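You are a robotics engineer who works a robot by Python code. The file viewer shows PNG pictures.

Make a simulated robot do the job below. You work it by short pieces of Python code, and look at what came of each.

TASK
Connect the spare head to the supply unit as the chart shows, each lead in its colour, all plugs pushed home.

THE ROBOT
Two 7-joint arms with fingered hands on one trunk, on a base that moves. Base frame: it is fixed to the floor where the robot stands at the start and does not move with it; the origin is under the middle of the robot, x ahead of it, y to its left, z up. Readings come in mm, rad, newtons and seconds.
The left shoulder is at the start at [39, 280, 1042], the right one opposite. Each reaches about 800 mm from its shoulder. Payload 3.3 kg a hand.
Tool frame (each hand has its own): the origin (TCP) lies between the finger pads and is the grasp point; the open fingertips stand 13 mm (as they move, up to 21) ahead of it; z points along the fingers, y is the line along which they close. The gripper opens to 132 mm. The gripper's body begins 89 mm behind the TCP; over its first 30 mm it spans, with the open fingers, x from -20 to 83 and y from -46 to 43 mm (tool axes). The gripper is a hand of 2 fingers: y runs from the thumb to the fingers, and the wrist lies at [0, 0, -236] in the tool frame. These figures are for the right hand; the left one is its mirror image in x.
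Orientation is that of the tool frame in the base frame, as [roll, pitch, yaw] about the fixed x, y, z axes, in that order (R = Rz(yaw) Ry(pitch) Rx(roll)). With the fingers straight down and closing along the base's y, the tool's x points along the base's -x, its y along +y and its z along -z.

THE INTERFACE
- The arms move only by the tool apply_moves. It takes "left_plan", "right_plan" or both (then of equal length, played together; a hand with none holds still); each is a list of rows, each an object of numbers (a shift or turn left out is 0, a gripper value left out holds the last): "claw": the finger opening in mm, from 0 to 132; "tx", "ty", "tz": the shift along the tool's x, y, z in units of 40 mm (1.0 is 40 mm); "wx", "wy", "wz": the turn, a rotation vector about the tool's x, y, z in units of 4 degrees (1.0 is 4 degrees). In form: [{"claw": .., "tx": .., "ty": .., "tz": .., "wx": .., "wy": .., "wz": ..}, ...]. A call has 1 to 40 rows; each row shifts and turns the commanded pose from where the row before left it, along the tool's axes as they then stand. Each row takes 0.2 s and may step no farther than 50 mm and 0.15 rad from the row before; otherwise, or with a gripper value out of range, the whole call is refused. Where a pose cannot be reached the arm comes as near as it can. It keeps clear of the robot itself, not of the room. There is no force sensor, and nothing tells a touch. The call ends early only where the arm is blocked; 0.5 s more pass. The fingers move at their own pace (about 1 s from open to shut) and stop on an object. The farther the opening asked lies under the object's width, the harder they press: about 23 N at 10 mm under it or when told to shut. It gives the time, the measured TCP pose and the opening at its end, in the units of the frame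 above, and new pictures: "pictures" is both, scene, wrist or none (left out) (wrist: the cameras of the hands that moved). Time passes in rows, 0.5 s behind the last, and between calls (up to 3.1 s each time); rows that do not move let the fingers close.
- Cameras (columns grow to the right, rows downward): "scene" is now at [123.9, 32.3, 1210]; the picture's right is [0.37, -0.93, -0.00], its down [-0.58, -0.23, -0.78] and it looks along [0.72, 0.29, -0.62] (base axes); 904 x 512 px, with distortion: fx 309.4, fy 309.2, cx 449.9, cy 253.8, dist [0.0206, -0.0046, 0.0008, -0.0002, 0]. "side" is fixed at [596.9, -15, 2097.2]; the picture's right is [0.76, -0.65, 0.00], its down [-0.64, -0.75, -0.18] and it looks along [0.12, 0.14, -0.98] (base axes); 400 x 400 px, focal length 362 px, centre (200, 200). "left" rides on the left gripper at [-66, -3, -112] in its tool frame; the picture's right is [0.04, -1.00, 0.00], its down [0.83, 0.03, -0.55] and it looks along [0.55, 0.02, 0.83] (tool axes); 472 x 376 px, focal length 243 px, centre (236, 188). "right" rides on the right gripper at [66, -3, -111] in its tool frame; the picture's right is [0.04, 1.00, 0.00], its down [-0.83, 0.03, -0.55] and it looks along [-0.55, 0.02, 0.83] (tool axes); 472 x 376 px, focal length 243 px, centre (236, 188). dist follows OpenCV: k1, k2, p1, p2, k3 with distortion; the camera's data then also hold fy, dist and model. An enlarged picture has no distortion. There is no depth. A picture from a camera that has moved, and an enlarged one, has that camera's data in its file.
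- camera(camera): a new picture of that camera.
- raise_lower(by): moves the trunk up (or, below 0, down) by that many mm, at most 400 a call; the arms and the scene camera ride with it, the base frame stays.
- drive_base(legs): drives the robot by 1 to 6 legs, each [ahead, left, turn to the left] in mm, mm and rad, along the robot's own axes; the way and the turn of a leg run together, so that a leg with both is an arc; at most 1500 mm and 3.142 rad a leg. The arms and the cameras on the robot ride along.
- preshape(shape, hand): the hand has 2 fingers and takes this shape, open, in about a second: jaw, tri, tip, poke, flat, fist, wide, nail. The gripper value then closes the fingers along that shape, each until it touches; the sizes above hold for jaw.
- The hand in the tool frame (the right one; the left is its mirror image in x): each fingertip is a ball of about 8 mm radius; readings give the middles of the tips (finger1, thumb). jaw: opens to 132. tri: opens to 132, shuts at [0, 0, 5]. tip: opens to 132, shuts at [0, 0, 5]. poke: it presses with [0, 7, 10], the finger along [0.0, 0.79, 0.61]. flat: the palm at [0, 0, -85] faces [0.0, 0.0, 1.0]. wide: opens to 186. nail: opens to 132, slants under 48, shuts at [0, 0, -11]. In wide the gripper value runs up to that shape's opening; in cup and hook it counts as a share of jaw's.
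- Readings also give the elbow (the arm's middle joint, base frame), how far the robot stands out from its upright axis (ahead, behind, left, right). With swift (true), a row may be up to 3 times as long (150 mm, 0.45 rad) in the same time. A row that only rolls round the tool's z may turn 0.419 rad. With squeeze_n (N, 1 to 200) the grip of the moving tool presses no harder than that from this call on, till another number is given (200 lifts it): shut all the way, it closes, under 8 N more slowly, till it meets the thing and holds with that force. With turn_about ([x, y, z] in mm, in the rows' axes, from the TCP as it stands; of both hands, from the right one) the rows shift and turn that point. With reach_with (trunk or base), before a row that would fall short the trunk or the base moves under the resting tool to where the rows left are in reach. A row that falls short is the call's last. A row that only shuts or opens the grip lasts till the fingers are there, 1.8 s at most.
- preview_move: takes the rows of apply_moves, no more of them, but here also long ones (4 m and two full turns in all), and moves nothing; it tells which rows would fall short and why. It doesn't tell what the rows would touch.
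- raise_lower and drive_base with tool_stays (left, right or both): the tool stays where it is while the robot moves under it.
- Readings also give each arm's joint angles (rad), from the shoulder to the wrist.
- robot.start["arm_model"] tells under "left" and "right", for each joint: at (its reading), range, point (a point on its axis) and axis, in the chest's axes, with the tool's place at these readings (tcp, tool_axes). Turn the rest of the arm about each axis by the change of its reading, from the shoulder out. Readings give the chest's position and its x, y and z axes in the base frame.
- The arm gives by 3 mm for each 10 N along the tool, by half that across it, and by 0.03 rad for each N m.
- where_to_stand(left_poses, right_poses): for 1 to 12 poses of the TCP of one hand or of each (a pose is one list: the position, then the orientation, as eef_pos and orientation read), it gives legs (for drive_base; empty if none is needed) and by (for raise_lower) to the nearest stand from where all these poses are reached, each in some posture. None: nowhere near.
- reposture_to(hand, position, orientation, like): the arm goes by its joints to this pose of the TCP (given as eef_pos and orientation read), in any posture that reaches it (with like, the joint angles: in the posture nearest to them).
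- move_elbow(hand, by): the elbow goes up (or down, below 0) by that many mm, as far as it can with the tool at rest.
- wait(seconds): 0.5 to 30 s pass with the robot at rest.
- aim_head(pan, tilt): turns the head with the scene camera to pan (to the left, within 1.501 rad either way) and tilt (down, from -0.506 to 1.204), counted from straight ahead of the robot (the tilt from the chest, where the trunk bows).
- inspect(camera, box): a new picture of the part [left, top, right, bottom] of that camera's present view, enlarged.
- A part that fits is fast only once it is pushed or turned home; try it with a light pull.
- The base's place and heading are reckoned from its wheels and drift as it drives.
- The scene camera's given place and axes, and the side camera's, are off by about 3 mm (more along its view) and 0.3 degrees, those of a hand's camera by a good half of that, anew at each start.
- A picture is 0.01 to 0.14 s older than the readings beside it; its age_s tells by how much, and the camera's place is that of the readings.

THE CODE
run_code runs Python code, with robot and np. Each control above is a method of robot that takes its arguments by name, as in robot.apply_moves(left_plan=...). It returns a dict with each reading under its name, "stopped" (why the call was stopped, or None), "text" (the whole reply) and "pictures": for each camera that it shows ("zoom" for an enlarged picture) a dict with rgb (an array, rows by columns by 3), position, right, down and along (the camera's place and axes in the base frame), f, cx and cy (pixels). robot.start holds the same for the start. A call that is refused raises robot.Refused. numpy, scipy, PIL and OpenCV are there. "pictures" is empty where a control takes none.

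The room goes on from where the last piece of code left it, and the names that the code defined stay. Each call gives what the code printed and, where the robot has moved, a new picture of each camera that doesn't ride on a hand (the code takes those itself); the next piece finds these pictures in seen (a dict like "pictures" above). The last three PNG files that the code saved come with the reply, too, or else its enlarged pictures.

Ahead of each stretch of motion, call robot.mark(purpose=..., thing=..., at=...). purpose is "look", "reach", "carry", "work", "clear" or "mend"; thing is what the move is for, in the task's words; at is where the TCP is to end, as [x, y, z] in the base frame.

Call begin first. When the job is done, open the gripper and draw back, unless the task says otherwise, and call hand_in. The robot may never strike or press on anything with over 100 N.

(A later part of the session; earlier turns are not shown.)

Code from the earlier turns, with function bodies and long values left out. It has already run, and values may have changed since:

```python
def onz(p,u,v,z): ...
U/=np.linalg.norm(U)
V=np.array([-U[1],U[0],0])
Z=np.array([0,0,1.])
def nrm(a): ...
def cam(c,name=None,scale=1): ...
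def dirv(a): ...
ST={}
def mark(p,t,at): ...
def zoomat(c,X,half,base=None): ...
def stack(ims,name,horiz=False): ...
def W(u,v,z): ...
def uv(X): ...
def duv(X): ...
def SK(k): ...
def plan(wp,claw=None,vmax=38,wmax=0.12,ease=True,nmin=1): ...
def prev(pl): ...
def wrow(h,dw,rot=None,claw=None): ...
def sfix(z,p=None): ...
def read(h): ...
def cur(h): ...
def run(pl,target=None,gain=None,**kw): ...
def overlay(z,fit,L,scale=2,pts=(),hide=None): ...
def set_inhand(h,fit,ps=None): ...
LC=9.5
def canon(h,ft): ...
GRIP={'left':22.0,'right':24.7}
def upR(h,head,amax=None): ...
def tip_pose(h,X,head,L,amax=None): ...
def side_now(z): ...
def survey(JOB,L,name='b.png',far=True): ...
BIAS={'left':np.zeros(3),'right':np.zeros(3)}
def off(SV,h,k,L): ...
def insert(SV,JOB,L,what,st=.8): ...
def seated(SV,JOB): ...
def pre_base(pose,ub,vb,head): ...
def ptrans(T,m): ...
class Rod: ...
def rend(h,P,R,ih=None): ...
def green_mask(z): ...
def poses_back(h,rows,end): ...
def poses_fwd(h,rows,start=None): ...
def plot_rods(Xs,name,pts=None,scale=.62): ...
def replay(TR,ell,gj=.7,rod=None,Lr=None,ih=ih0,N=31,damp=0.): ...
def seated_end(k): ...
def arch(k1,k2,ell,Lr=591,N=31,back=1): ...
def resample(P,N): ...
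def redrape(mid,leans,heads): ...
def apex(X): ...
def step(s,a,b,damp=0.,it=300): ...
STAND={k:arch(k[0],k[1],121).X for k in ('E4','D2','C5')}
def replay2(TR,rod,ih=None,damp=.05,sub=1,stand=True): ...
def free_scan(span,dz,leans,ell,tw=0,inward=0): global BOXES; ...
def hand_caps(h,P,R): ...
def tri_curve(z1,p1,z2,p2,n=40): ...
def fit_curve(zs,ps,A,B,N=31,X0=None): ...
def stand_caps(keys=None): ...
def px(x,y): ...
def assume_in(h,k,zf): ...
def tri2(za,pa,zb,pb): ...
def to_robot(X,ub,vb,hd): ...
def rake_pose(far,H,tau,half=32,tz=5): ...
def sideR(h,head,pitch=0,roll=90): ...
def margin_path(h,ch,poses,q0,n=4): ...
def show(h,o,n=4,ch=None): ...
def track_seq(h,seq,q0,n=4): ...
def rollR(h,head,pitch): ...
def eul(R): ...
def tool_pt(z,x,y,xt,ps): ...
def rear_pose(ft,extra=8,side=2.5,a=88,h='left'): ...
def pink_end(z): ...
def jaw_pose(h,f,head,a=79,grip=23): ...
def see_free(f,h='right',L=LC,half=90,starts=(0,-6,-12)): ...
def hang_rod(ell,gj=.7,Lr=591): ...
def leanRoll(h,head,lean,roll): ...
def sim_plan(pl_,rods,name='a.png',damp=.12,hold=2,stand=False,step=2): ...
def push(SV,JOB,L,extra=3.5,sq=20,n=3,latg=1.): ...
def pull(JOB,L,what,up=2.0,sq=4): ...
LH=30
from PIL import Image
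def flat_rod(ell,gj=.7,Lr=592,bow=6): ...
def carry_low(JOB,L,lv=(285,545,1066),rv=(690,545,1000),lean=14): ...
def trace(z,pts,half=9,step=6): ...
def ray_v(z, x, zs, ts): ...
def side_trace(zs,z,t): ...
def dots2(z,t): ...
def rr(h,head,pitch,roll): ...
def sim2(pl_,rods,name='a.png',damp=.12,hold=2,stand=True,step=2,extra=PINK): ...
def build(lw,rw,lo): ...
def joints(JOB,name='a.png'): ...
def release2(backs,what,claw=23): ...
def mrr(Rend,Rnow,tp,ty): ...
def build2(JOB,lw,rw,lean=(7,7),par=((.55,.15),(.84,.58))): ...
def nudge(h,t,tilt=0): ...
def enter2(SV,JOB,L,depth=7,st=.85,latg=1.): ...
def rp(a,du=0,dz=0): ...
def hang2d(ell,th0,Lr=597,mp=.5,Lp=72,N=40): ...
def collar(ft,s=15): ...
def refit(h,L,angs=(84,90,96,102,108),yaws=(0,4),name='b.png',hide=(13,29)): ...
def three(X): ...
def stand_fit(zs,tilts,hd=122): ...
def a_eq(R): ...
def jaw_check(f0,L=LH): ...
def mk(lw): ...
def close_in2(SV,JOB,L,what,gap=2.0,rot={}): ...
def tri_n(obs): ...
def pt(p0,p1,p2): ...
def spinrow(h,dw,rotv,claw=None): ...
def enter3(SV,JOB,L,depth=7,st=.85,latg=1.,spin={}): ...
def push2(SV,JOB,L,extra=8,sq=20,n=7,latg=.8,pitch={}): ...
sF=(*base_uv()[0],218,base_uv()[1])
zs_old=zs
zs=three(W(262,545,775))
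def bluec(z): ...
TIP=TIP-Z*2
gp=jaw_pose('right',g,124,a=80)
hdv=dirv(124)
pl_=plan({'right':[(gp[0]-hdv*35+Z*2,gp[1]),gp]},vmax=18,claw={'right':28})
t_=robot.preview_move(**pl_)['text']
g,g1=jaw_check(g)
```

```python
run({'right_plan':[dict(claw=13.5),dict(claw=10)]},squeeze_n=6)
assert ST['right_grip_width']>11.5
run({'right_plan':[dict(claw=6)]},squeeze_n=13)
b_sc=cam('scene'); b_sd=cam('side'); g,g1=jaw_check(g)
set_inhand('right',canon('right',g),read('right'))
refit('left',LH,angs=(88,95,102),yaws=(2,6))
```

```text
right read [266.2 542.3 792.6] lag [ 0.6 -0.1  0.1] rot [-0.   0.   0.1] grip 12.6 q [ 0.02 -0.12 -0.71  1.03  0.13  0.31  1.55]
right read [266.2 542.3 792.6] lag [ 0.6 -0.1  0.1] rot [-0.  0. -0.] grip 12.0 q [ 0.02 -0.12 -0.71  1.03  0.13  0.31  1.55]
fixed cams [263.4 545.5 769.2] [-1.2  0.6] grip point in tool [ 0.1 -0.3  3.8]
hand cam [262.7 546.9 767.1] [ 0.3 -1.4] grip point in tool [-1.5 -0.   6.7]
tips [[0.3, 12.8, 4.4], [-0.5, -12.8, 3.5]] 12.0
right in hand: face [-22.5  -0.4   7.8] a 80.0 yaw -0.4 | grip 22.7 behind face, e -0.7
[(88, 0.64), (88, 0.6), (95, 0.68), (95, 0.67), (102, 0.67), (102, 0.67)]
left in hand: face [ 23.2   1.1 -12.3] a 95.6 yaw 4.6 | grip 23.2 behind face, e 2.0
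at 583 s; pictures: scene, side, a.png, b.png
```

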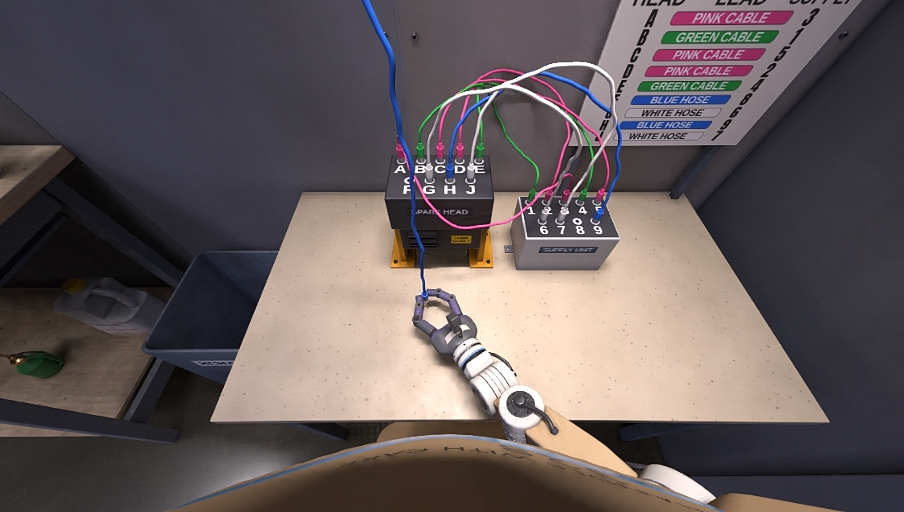

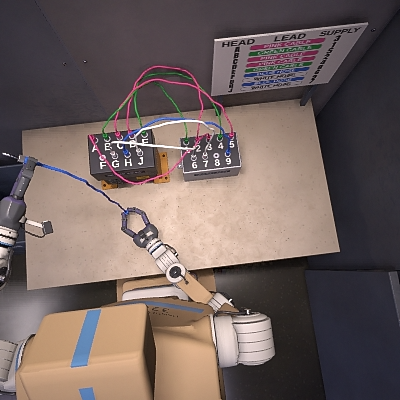

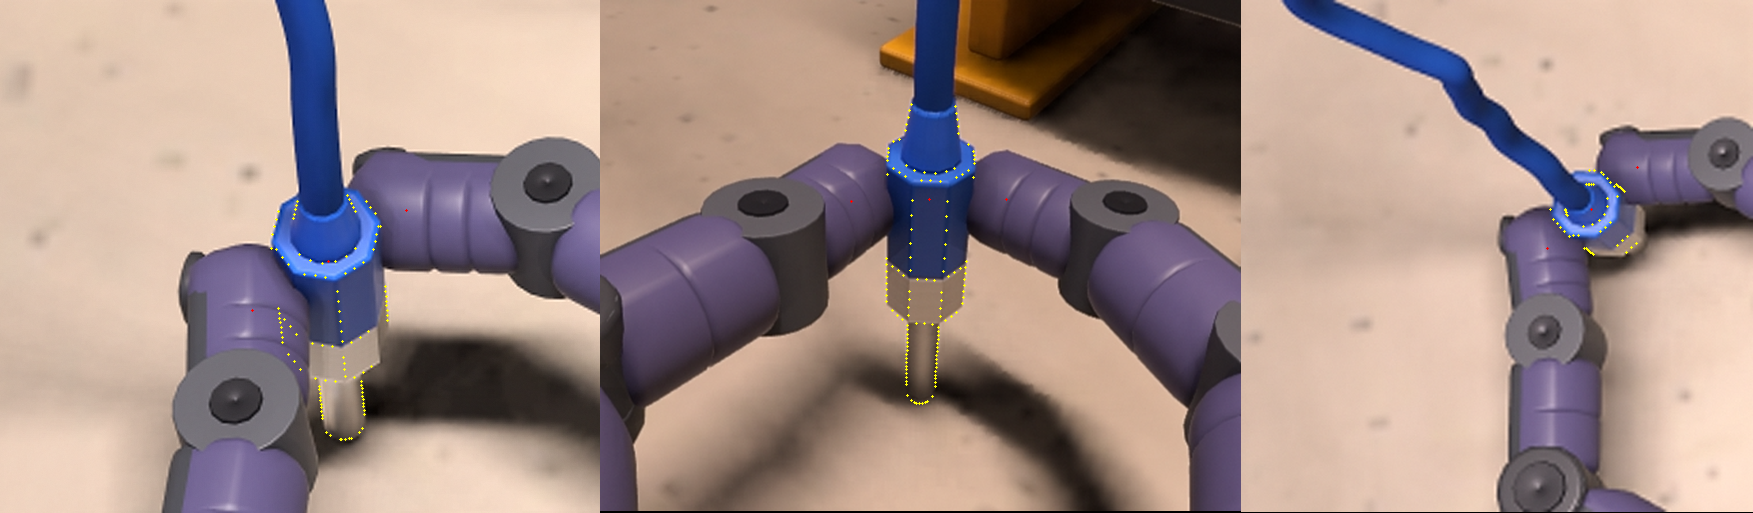

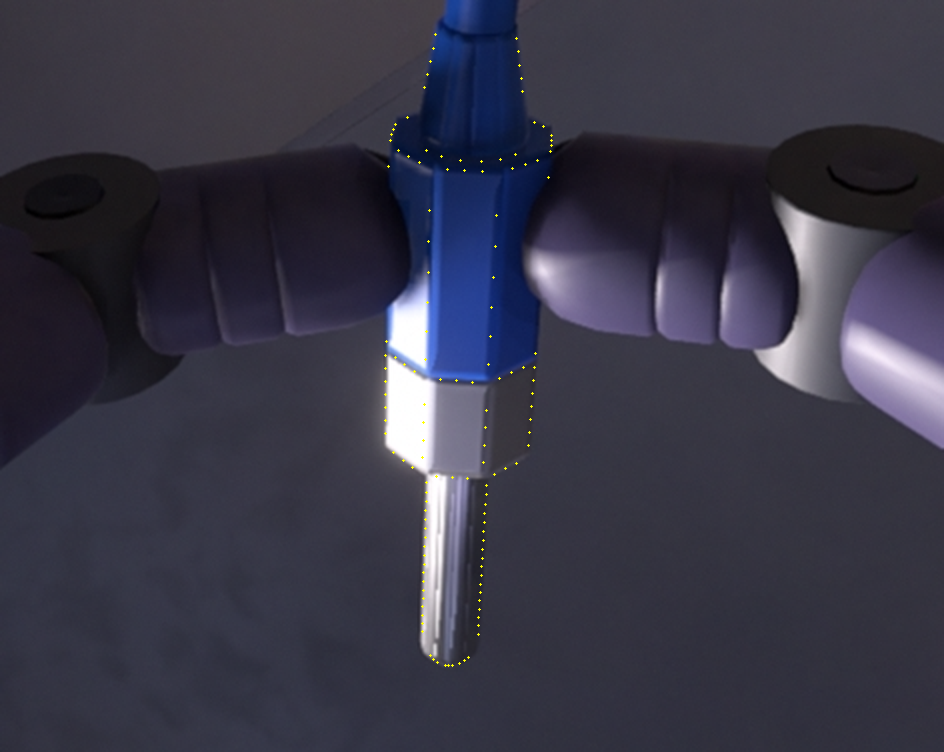

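```python
zA=sfix(zoomat('scene',W(285,690,1030),75,b_sc)); zB=side_now(zoomat('side',W(285,690,1030),30,b_sd))
imA=Image.fromarray(np.array(zA['rgb']).astype(np.uint8)); imB=Image.fromarray(np.array(zB['rgb']).astype(np.uint8)).resize((800,800),Image.LANCZOS)
stack([imA,imB],'a.png',True)
zC=sfix(zoomat('scene',W(500,700,1080),170,b_sc)); zD=side_now(zoomat('side',W(480,720,1080),85,b_sd))
stack([Image.fromarray(np.array(zC['rgb']).astype(np.uint8)),Image.fromarray(np.array(zD['rgb']).astype(np.uint8)).resize((800,800),Image.LANCZOS)],'b.png',True)
print(STAND.keys())
```

```text
dict_keys(['E4', 'D2', 'C5', 'J7'])
at 583 s; pictures: a.png, b.png
```

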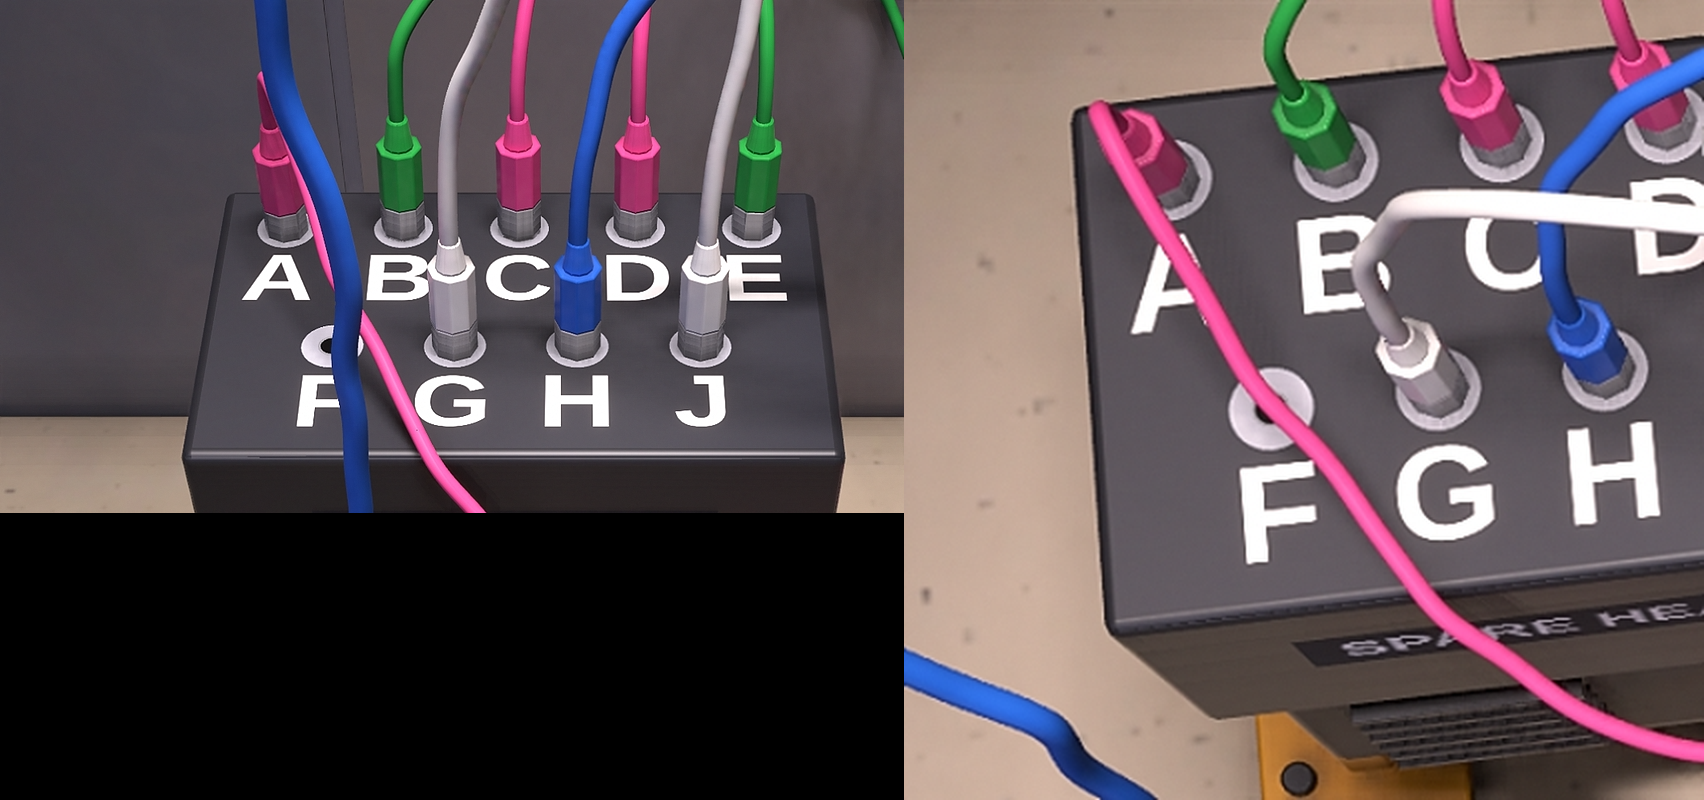

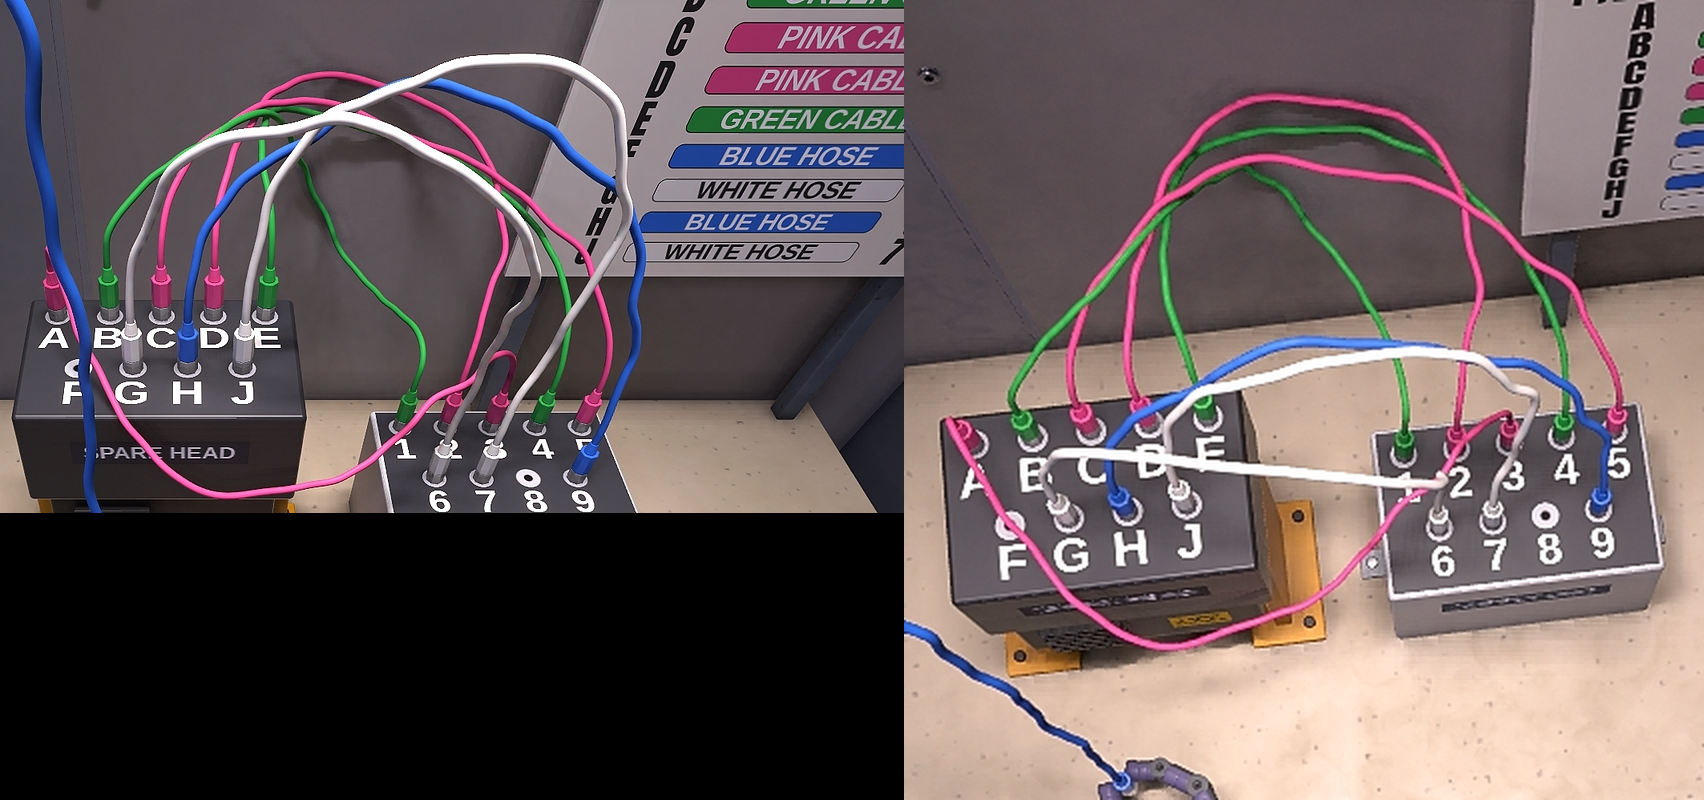

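```python
def ray(z,x,y): return nrm(np.array(z['along'])+np.array(z['right'])*(x-z['cx'])/z['f']+np.array(z['down'])*(y-z['cy'])/z['f'])
def tri_curve(za,pa,zb,pb):
    A,_=resample([np.r_[p,0.] for p in pa],300); out=[]
    for q in pb:
        d2=ray(zb,*q); best=[]
        for p in A:
            d1=ray(za,*p[:2]); t=np.linalg.lstsq(np.c_[d1,-d2],zb['position']-za['position'],rcond=None)[0]; a_=za['position']+d1*t[0]; b_=zb['position']+d2*t[1]; best.append((np.linalg.norm(a_-b_),(a_+b_)/2))
        e=np.array([b[0] for b in best]); idx=[i for i in range(len(e)) if e[i]<1.2 and e[i]<=e[max(0,i-1)] and e[i]<=e[min(len(e)-1,i+1)]] or [int(e.argmin())]
        out.append([uv(best[i][1]).round(0).tolist() for i in idx])
    return out
pa=[(263,72),(280,115),(296,170),(312,220),(328,270),(348,303),(368,330),(390,372),(410,415),(432,460),(460,492),(480,513)]
pb=[((x-904)/2,y/2) for x,y in [(1098,104),(1125,160),(1160,215),(1195,275),(1235,350),(1272,405),(1320,450),(1365,515),(1420,595),(1460,632)]]
for o in tri_curve(zA,pa,zB,pb): print(o)
S=lambda L:[((x-904)/2,y/2) for x,y in L]
print('G6'); 
for o in tri_curve(zC,[(130,320),(131,260),(145,215),(160,175),(200,143),(260,130),(330,115),(370,125),(430,155),(490,190),(525,230),(538,270),(515,315),(480,370),(447,440)],zD,S([(1048,480),(1058,455),(1100,454),(1170,461),(1240,467),(1310,474),(1380,481),(1440,482),(1440,505)])): print(o)
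print('J7')
for o in tri_curve(zC,[(246,320),(252,260),(268,200),(300,150),(335,113),(400,88),(460,63),(530,59),(580,70),(617,105),(622,170),(628,215),(600,275),(555,350),(520,400),(492,445)],zD,S([(1170,450),(1172,415),(1220,388),(1290,368),(1350,356),(1420,351),(1480,360),(1532,395),(1525,440),(1497,490)])): print(o)
print('H9')
for o in tri_curve(zC,[(188,320),(195,260),(215,210),(260,165),(330,125),(400,82),(450,88),(540,125),(570,160),(615,190),(640,250),(635,340),(615,400),(595,445)],zD,S([(1110,465),(1130,425),(1200,385),(1260,352),(1330,341),(1420,345),(1500,362),(1560,382),(1600,430),(1604,480)])): print(o)
```

```text
[[220.0, 749.0, 1053.0]]
[[225.0, 736.0, 1052.0]]
[[229.0, 726.0, 1040.0]]
[[234.0, 714.0, 1031.0]]
[[240.0, 698.0, 1022.0]]
[[246.0, 686.0, 1018.0]]
[[255.0, 676.0, 1012.0]]
[[263.0, 661.0, 1005.0]]
[[272.0, 643.0, 995.0]]
[[280.0, 635.0, 989.0]]
G6
[[277.0, 706.0, 1038.0], [302.0, 665.0, 1150.0]]
[[277.0, 736.0, 1001.0], [309.0, 678.0, 1154.0]]
[[337.0, 668.0, 1174.0]]
[[379.0, 652.0, 1192.0]]
[[417.0, 645.0, 1189.0]]
[[454.0, 642.0, 1173.0]]
[[493.0, 642.0, 1149.0]]
[[528.0, 653.0, 1100.0], [530.0, 681.0, 1019.0]]
[[531.0, 699.0, 915.0]]
J7
[[361.0, 707.0, 1064.0], [374.0, 674.0, 1152.0]]
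[[364.0, 731.0, 1062.0], [373.0, 706.0, 1124.0]]
[[409.0, 698.0, 1176.0]]
[[450.0, 699.0, 1191.0]]
[[484.0, 699.0, 1200.0]]
[[524.0, 698.0, 1196.0]]
[[557.0, 698.0, 1176.0]]
[[590.0, 697.0, 1115.0]]
[[589.0, 701.0, 1026.0], [599.0, 746.0, 899.0]]
[[565.0, 658.0, 1060.0], [571.0, 694.0, 949.0]]
H9
[[321.0, 704.0, 1057.0], [332.0, 683.0, 1115.0]]
[[348.0, 701.0, 1128.0]]
[[395.0, 710.0, 1155.0]]
[[433.0, 716.0, 1178.0]]
[[473.0, 720.0, 1174.0]]
[[525.0, 719.0, 1156.0]]
[[573.0, 716.0, 1124.0]]
[[611.0, 713.0, 1090.0]]
[[640.0, 704.0, 1019.0]]
[[647.0, 694.0, 943.0]]
at 583 s; pictures: none, as the robot has not moved
```

```python
GRIP['right']=22.7; GRIP['left']=23.2
PK2=np.array([(219,755,1033),(220,749,1053),(225,736,1052),(234,714,1031),(246,686,1018),(263,661,1005),(280,635,989),(330,600,975),(440,620,985),(492,665,1005),(520,700,996),(549,720,994)],float)
STAND['G6']=np.array([(279,695,1033),(285,688,1100),(305,672,1152),(337,668,1174),(379,652,1192),(417,645,1189),(454,642,1173),(493,642,1149),(528,653,1100),(530,681,1019),(531,699,915)],float)
STAND['G6']=resample(list(STAND['G6']),len(STAND['J7']))[0]
JOB={'left':('F',66),'right':('8',84)}
hvL=tip_pose('left',SK('F')+Z*46,66,LH); hvR=tip_pose('right',SK('8')+Z*24,84,LH); print(uv(hvL[0]),uv(hvR[0]))
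lw=[(W(198,610,1352),rr('left',68,14,-20)),(W(203,655,1280),rr('left',70,19,10)),(W(220,685,1205),rr('left',68,16,48)),(W(238,701,1140),rr('left',66,7,80)),hvL]
rw=[(W(320,540,832),upR('right',117)),(W(425,545,882),upR('right',105)),(W(530,572,923),upR('right',93)),(W(596,632,944),upR('right',85)),hvR]
pl_=plan({'left':lw,'right':rw},vmax=27); prev(pl_)
track_seq('left',[(sF,p) for p in [cur('left')]+lw],ST['left_joint angles']); track_seq('right',[(sF,p) for p in [cur('right')]+rw],ST['right_joint angles'])
rods=[hang_rod(e) for e in (135,160)]
outs=sim2(pl_,rods,extra=PK2)
```

```text
[ 243.69  707.51 1090.1 ] [609.48 691.87 947.51]
rows 22 | every row is in reach
left fingertips at the last pose, as now bent (base frame): [[549.0, 469.0, 1090.0], [563.0, 448.0, 1092.0]]
right fingertips at the last pose, as now bent (base frame): [[885.0, 262.0, 949.0], [865.0, 277.0, 948.0]]
   0 [ 200.  573. 1396.] [ 2.59  0.66 -1.69  2.38 -1.12 -0.59  2.48] m 0.13 e 0.2 elbow [-112.  291. 1469.]
   1 [ 198.  610. 1352.] [ 2.48  0.66 -1.73  2.23 -1.03 -0.48  2.49] m 0.17 e 0.1 elbow [-114.  314. 1450.]
   2 [ 203.  655. 1280.] [ 2.17  0.61 -1.64  2.11 -1.05 -0.61  2.86] m 0.14 e 0.2 elbow [-101.  369. 1398.]
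   3 [ 220.  685. 1205.] [ 1.28  0.55 -0.92  2.03 -1.01 -0.98  2.79] m 0.09 e 0.5 elbow [ -90.  407. 1200.]
   4 [ 238.  701. 1140.] [ 0.88  0.55 -1.06  1.96  0.11 -0.85  2.31] m 0.36 e 0.0 elbow [ -87.  361. 1101.]
   5 [ 244.  708. 1090.] [ 0.67  0.45 -1.11  1.76  0.48 -0.49  2.26] m 0.59 e 0.0 elbow [ -59.  331. 1052.]
   0 [266. 542. 792.] [ 0.07 -0.11 -0.8   0.98  0.22  0.31  1.64] m 0.28 e 0.0 elbow [551. 185. 976.]
   1 [320. 540. 832.] [-0.05  0.03 -0.82  1.39  0.35  0.08  1.62] m 0.34 e 0.0 elbow [592. 147. 969.]
   2 [425. 545. 882.] [-0.19  0.18 -0.74  1.76  0.49 -0.1   1.6 ] m 0.48 e 0.0 elbow [637. 110. 974.]
   3 [530. 572. 923.] [-0.21  0.27 -0.6   1.95  0.58 -0.26  1.61] m 0.56 e 0.0 elbow [663. 108. 978.]
   4 [596. 632. 944.] [-0.05  0.27 -0.48  1.87  0.57 -0.38  1.68] m 0.58 e 0.0 elbow [668. 155. 976.]
   5 [609. 692. 948.] [ 0.14  0.25 -0.45  1.67  0.49 -0.4   1.76] m 0.65 e 0.0 elbow [664. 208. 981.]
135 twist 70 mid [[275, 539, 1106], [391, 511, 1136], [468, 558, 1177], [502, 642, 1198], [504, 698, 1205], [480, 692, 1210], [463, 642, 1194]] 
   over pink [(8, 379, 276), (10, 438, 247), (12, 259, 242), (14, 502, 198), (16, 246, 180), (18, 518, 199), (20, 240, 103), (22, 477, 189), (24, 468, 192)]
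160 twist 73 mid [[275, 539, 1106], [392, 517, 1139], [465, 559, 1183], [493, 609, 1212], [496, 648, 1223], [476, 681, 1213], [466, 656, 1200]] 
   over pink [(8, 379, 288), (10, 271, 275), (12, 259, 243), (14, 468, 242), (16, 246, 181), (18, 240, 145), (20, 502, 192), (22, 240, 86), (24, 240, 86)]
at 583 s; pictures: scene, side, a.png
```

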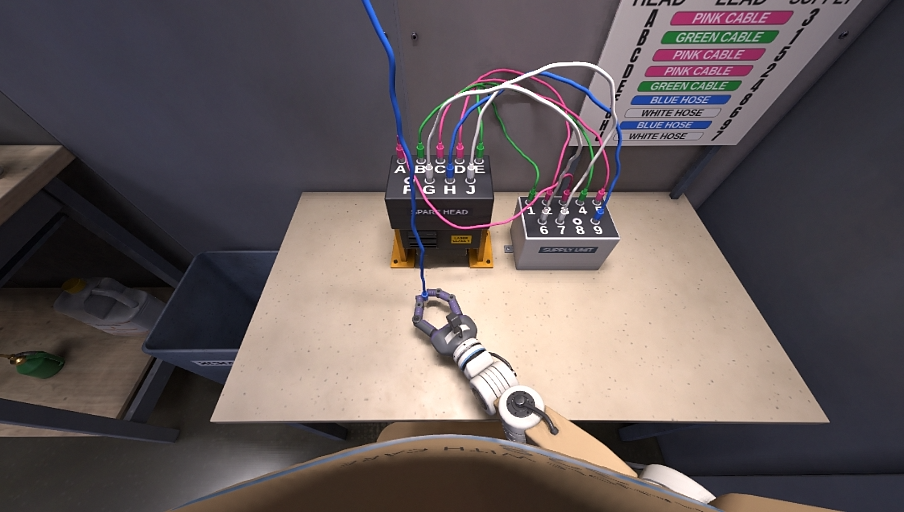

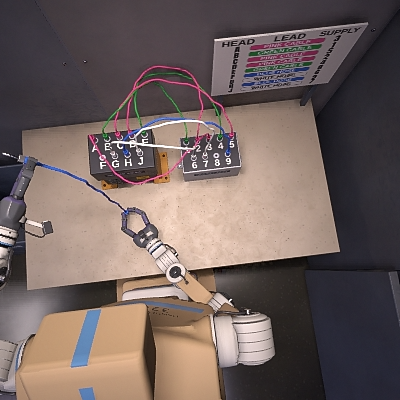

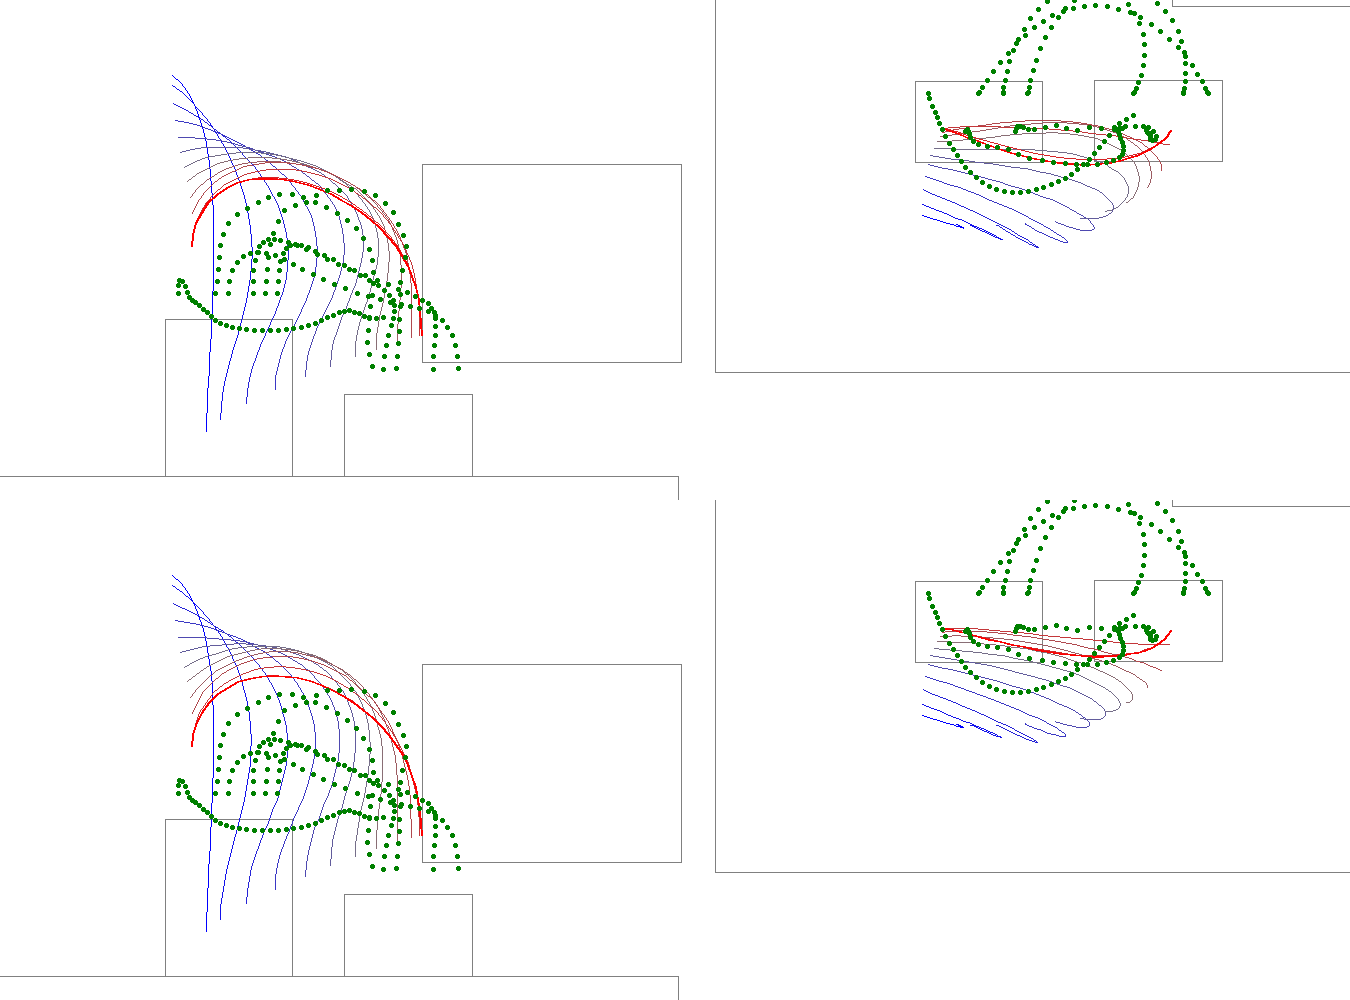

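```python
mark('carry','blue hose F-8',tip_pose('right',SK('8')-Z*LH,84,LH)[0])
run(pl_)
refit('left',LH,angs=(90,96,102),yaws=(2,5),name='c.png')
for h in JOB: BIAS[h]=np.zeros(3)
JR_={'right':JOB['right']}
SV=survey(JOB,LH)
```

```text
left read [ 245.   711.  1091.3] lag [1.3 3.5 1.2] rot [ 0.4  0.2 -0.2] grip 8.5 q [ 0.9   0.52 -1.46  1.76  0.68 -0.56  2.42]
right read [610.7 688.6 948.2] lag [ 1.2 -3.2  0.7] rot [ 0.   0.1 -0.2] grip 12.0 q [ 0.07  0.13 -0.27  1.72  0.35 -0.37  1.64]
[(90, 0.73), (90, 0.73), (96, 0.73), (96, 0.73), (102, 0.73), (102, 0.66)]
left in hand: face [ 22.3  -0.2 -13.4] a 97.9 yaw 2.9 | grip 22.3 behind face, e 1.6
left dh [ 1.9 -2.2  1.9] | hand tip [ 0.1  3.1 46.2] face z 76.0 tilt [-1.1 -5.9] | all tip [-0.1  2.6 47. ] face z 76.9 tilt [-0.7 -5.2]
left in hand: face [ 21.6  -0.1 -14.2] a 97.3 yaw 2.8 | grip 21.6 behind face, e 0.5
right dh [-0.6 -1.7  0.6] | hand tip [ 1.9 -0.4 23.6] face z 53.6 tilt [-0.2  0.4] | all tip [ 1.9 -0.7 24.2] face z 54.2 tilt [-0.   0.8]
right in hand: face [-22.3  -0.3   8.2] a 79.2 yaw -0.4 | grip 22.6 behind face, e -0.5
at 588 s; pictures: scene, side, c.png, b.png
```

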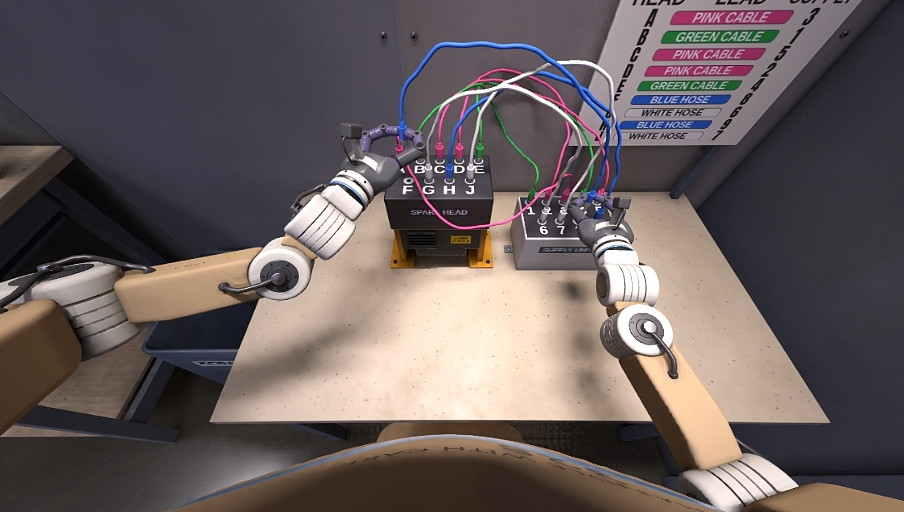

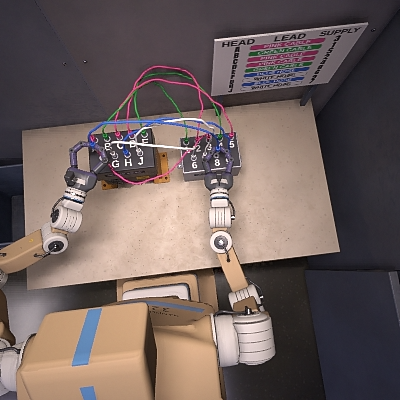

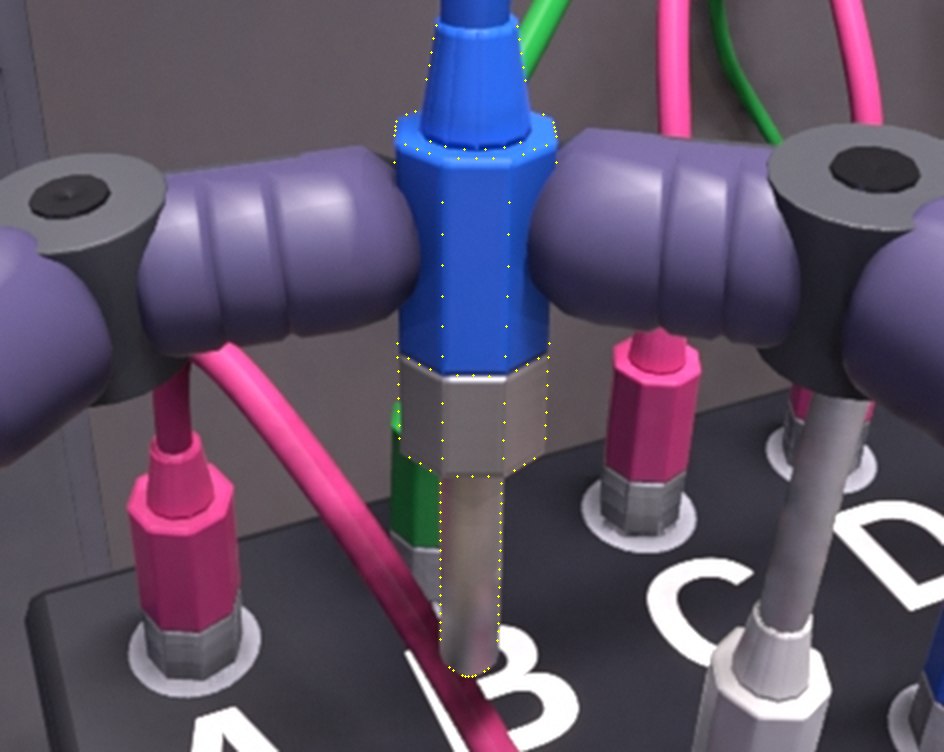

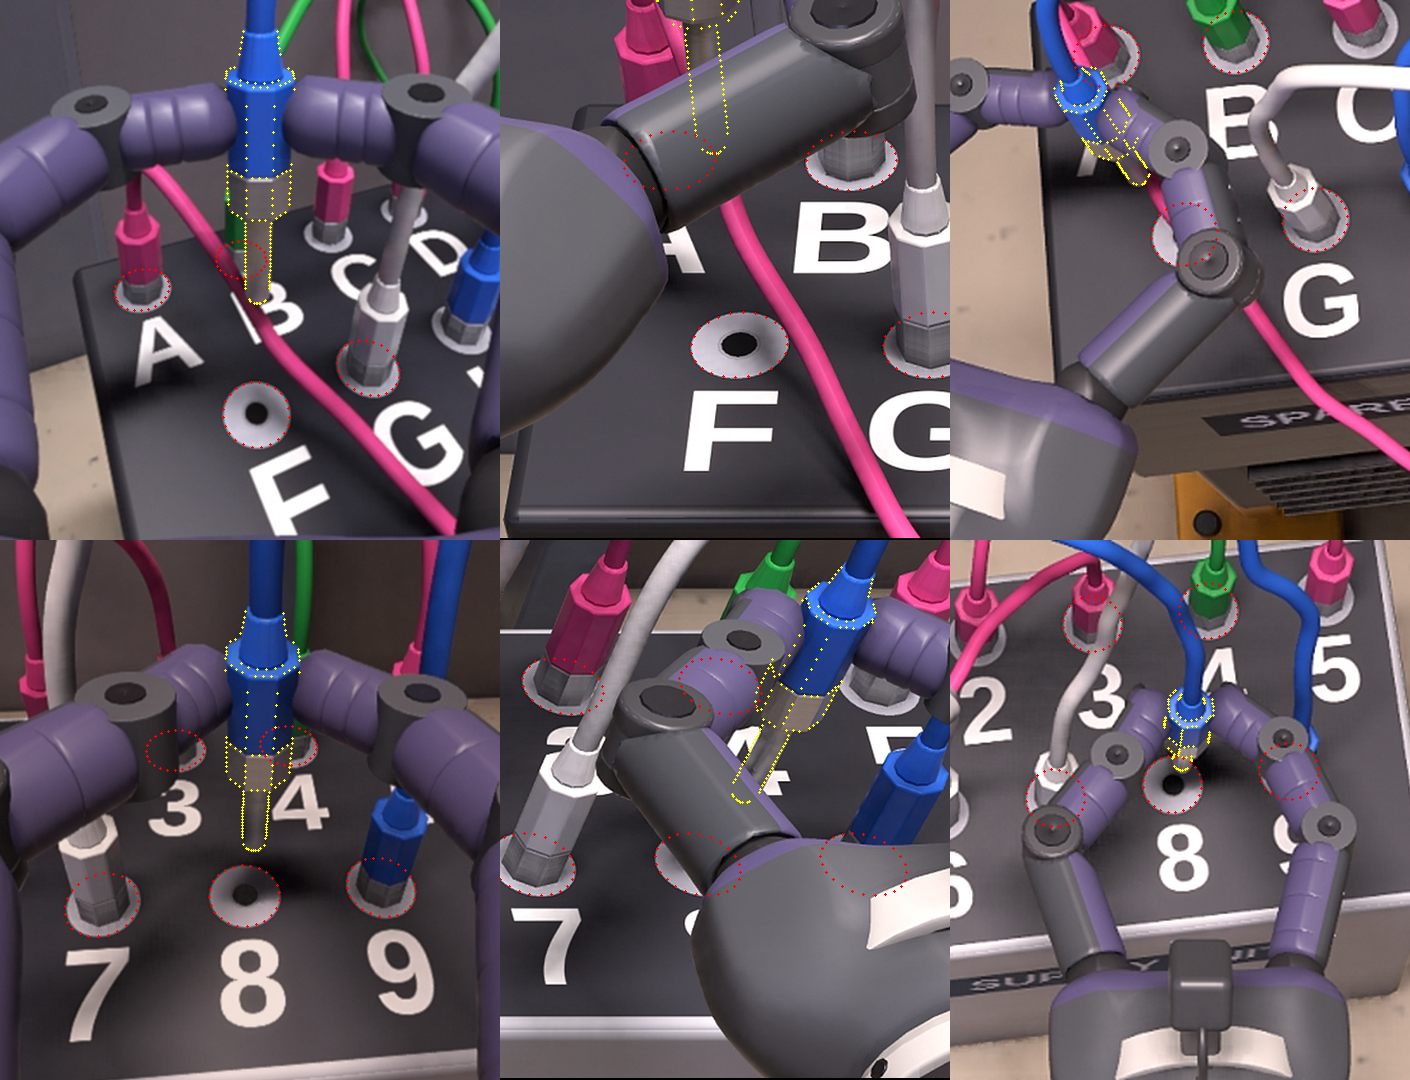

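```python
SV=close_in2(SV,JR_,LH,'blue hose F-8')
```

```text
right read [608.2 692.9 926.2] lag [-0.2  2.1  0.4] rot [ 0.   0.  -0.1] grip 12.0 q [ 0.07  0.12 -0.28  1.63  0.35 -0.29  1.66]
right dh [ 0.6 -0.4 -0.1] | hand tip [-1.5  2.5  2.2] face z 32.2 tilt [0.1 0.2] | all tip [-1.6  2.2  2.9] face z 32.9 tilt [0.2 0.8]
right in hand: face [-22.4  -0.2   8.1] a 79.2 yaw -0.2 | grip 22.6 behind face, e -0.7
at 590 s; pictures: scene, side, b.png
```

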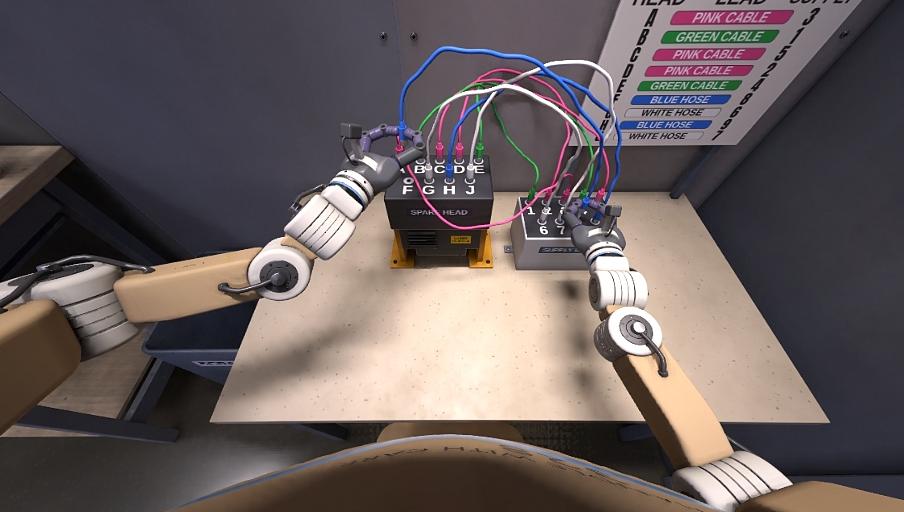

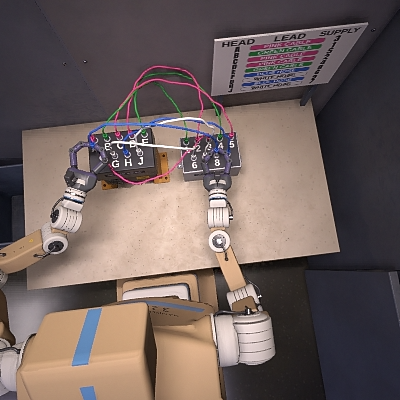

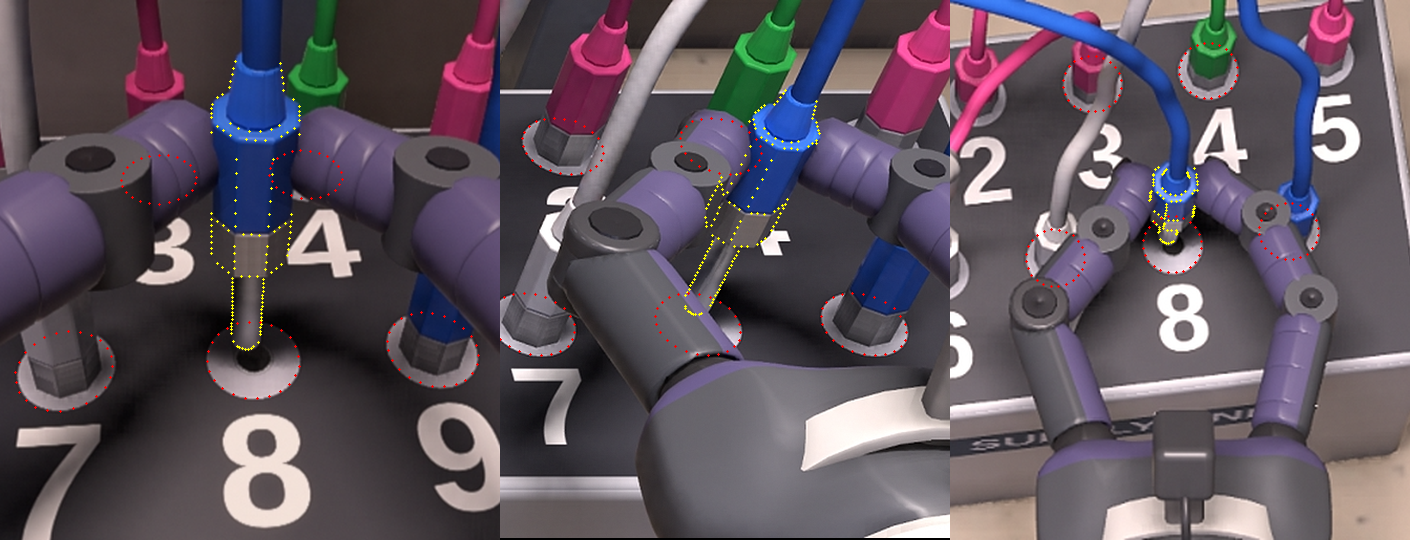

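```python
dlt,d=off(SV,'right','8',LH); print(duv(dlt))
run({'right_plan':[wrow('right',(dlt-Z*dlt[2])*.75-Z*1.0)]})
SV=survey(JR_,LH)
```

```text
[ 1.55 -1.56 -2.93]
right read [608.8 691.2 925.9] lag [-0.8  1.6  1.1] rot [0.  0.  0.1] grip 11.9 q [ 0.07  0.12 -0.27  1.63  0.35 -0.29  1.66]
right dh [ 0.6 -0.8  0.5] | hand tip [-1.   1.2  1.3] face z 31.3 tilt [-0.   0.2] | all tip [-1.1  0.8  2.1] face z 32.1 tilt [0.  0.7]
right in hand: face [-22.3  -0.2   7.9] a 79.3 yaw -0.3 | grip 22.5 behind face, e -0.7
at 590 s; pictures: scene, side, b.png
```

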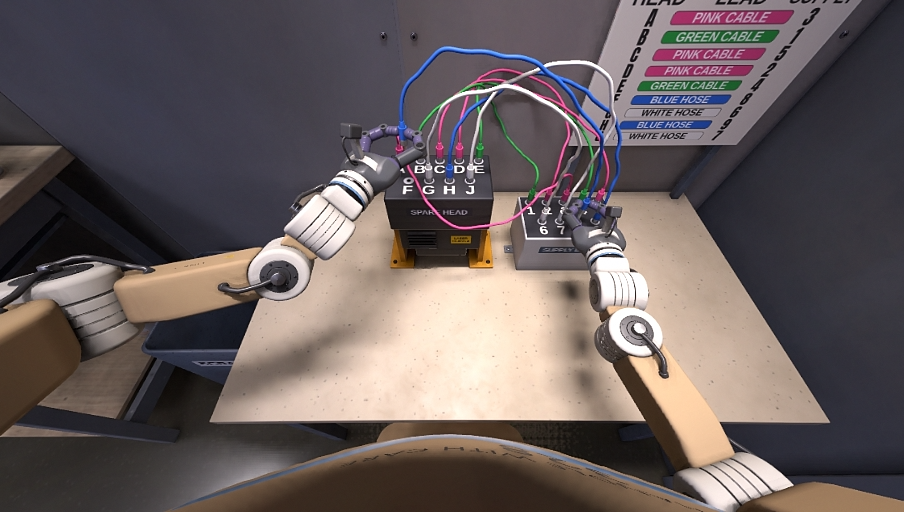

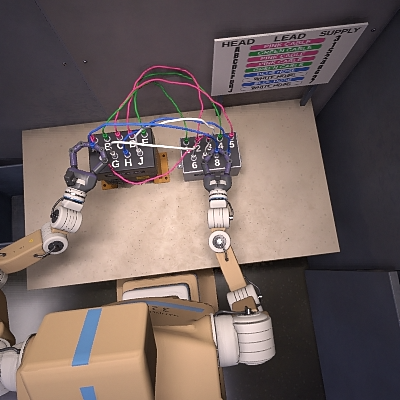

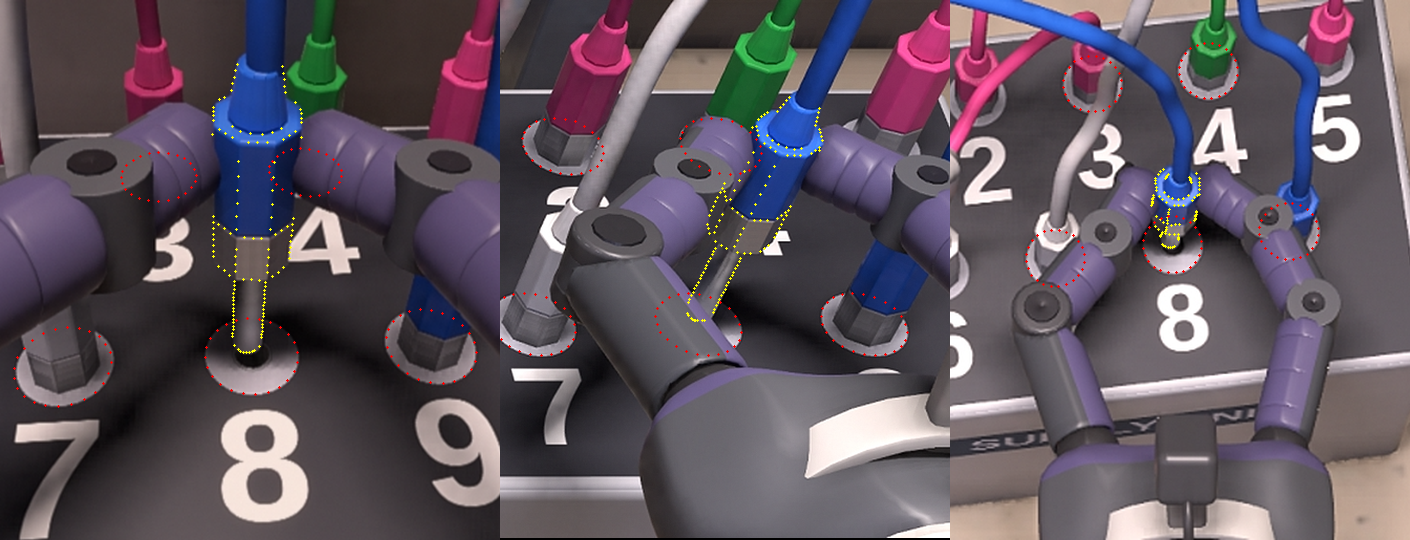

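```python
SV=enter3(SV,JR_,LH,latg=.9,spin={'right':-1})
```

```text
right read [610.7 690.1 917.1] lag [ 0.3 -0.   1.4] rot [0.  0.  0.3] grip 11.3 q [ 0.07  0.1  -0.27  1.6   0.37 -0.26  1.66]
right in hand: face [-22.3  -0.2   7.7] a 79.8 yaw -0.3 | grip 22.5 behind face, e -0.9
right dh [ 1.7  0.4 -1.6] | hand tip [-0.2 -0.2  9.9] face z 24.9 tilt [0.3 2. ] | all tip [-0.1  0.1  9.6] face z 24.6 tilt [0.4 2.2]
right in hand: face [-22.8  -0.4   9.6] a 77.8 yaw -0.2 | grip 23.4 behind face, e 0.2
at 592 s; pictures: scene, side, b.png
```

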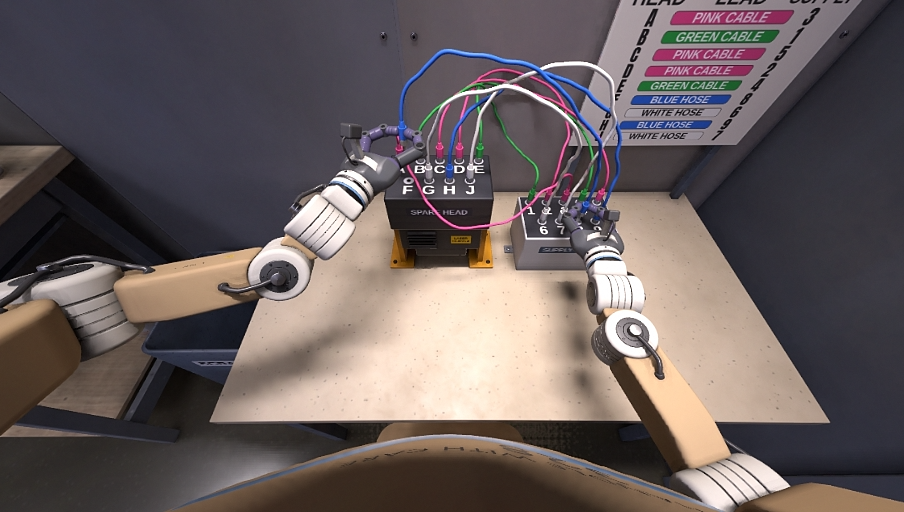

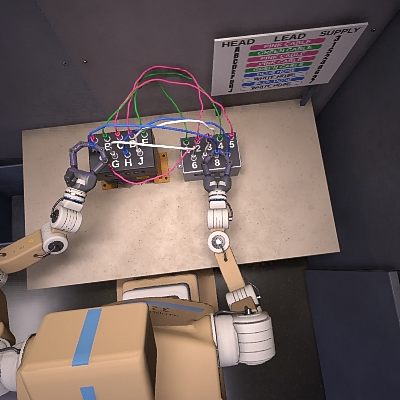

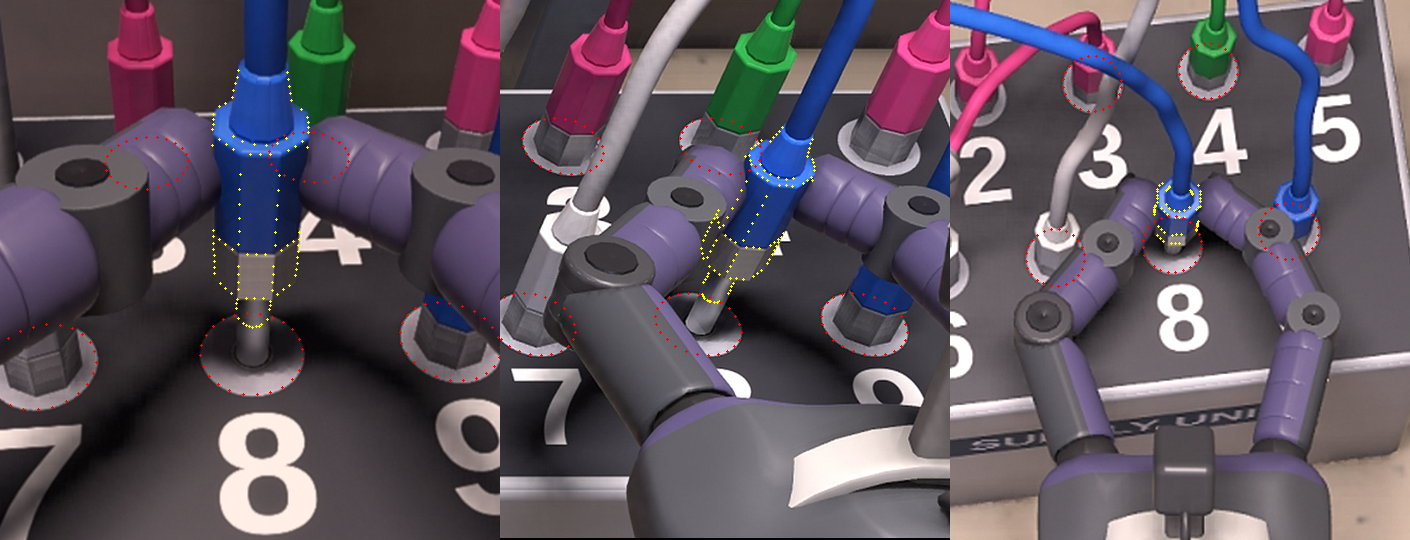

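```python
SV=push2(SV,JR_,LC,extra=7); print(seated(SV,JR_)); joints(JR_)
```

```text
right read [610.1 692.  891.9] lag [-0.7  0.4  7.8] rot [ 0.9 -0.   0.1] grip 11.6 q [ 0.09  0.08 -0.27  1.46  0.36 -0.13  1.68]
right dh [ 1.1 -0.2 -0.9] | hand tip [ -0.    0.3 -10. ] face z -0.5 tilt [ 0.1 -1.7] | all tip [-0.   0.3 -9.6] face z -0.1 tilt [ 0.2 -0.8]
right in hand: face [-22.   -0.1   7.4] a 81.6 yaw 0.0 | grip 22.2 behind face, e -0.3
{'right': -0.04}
at 593 s; pictures: scene, side, b.png, a.png
```

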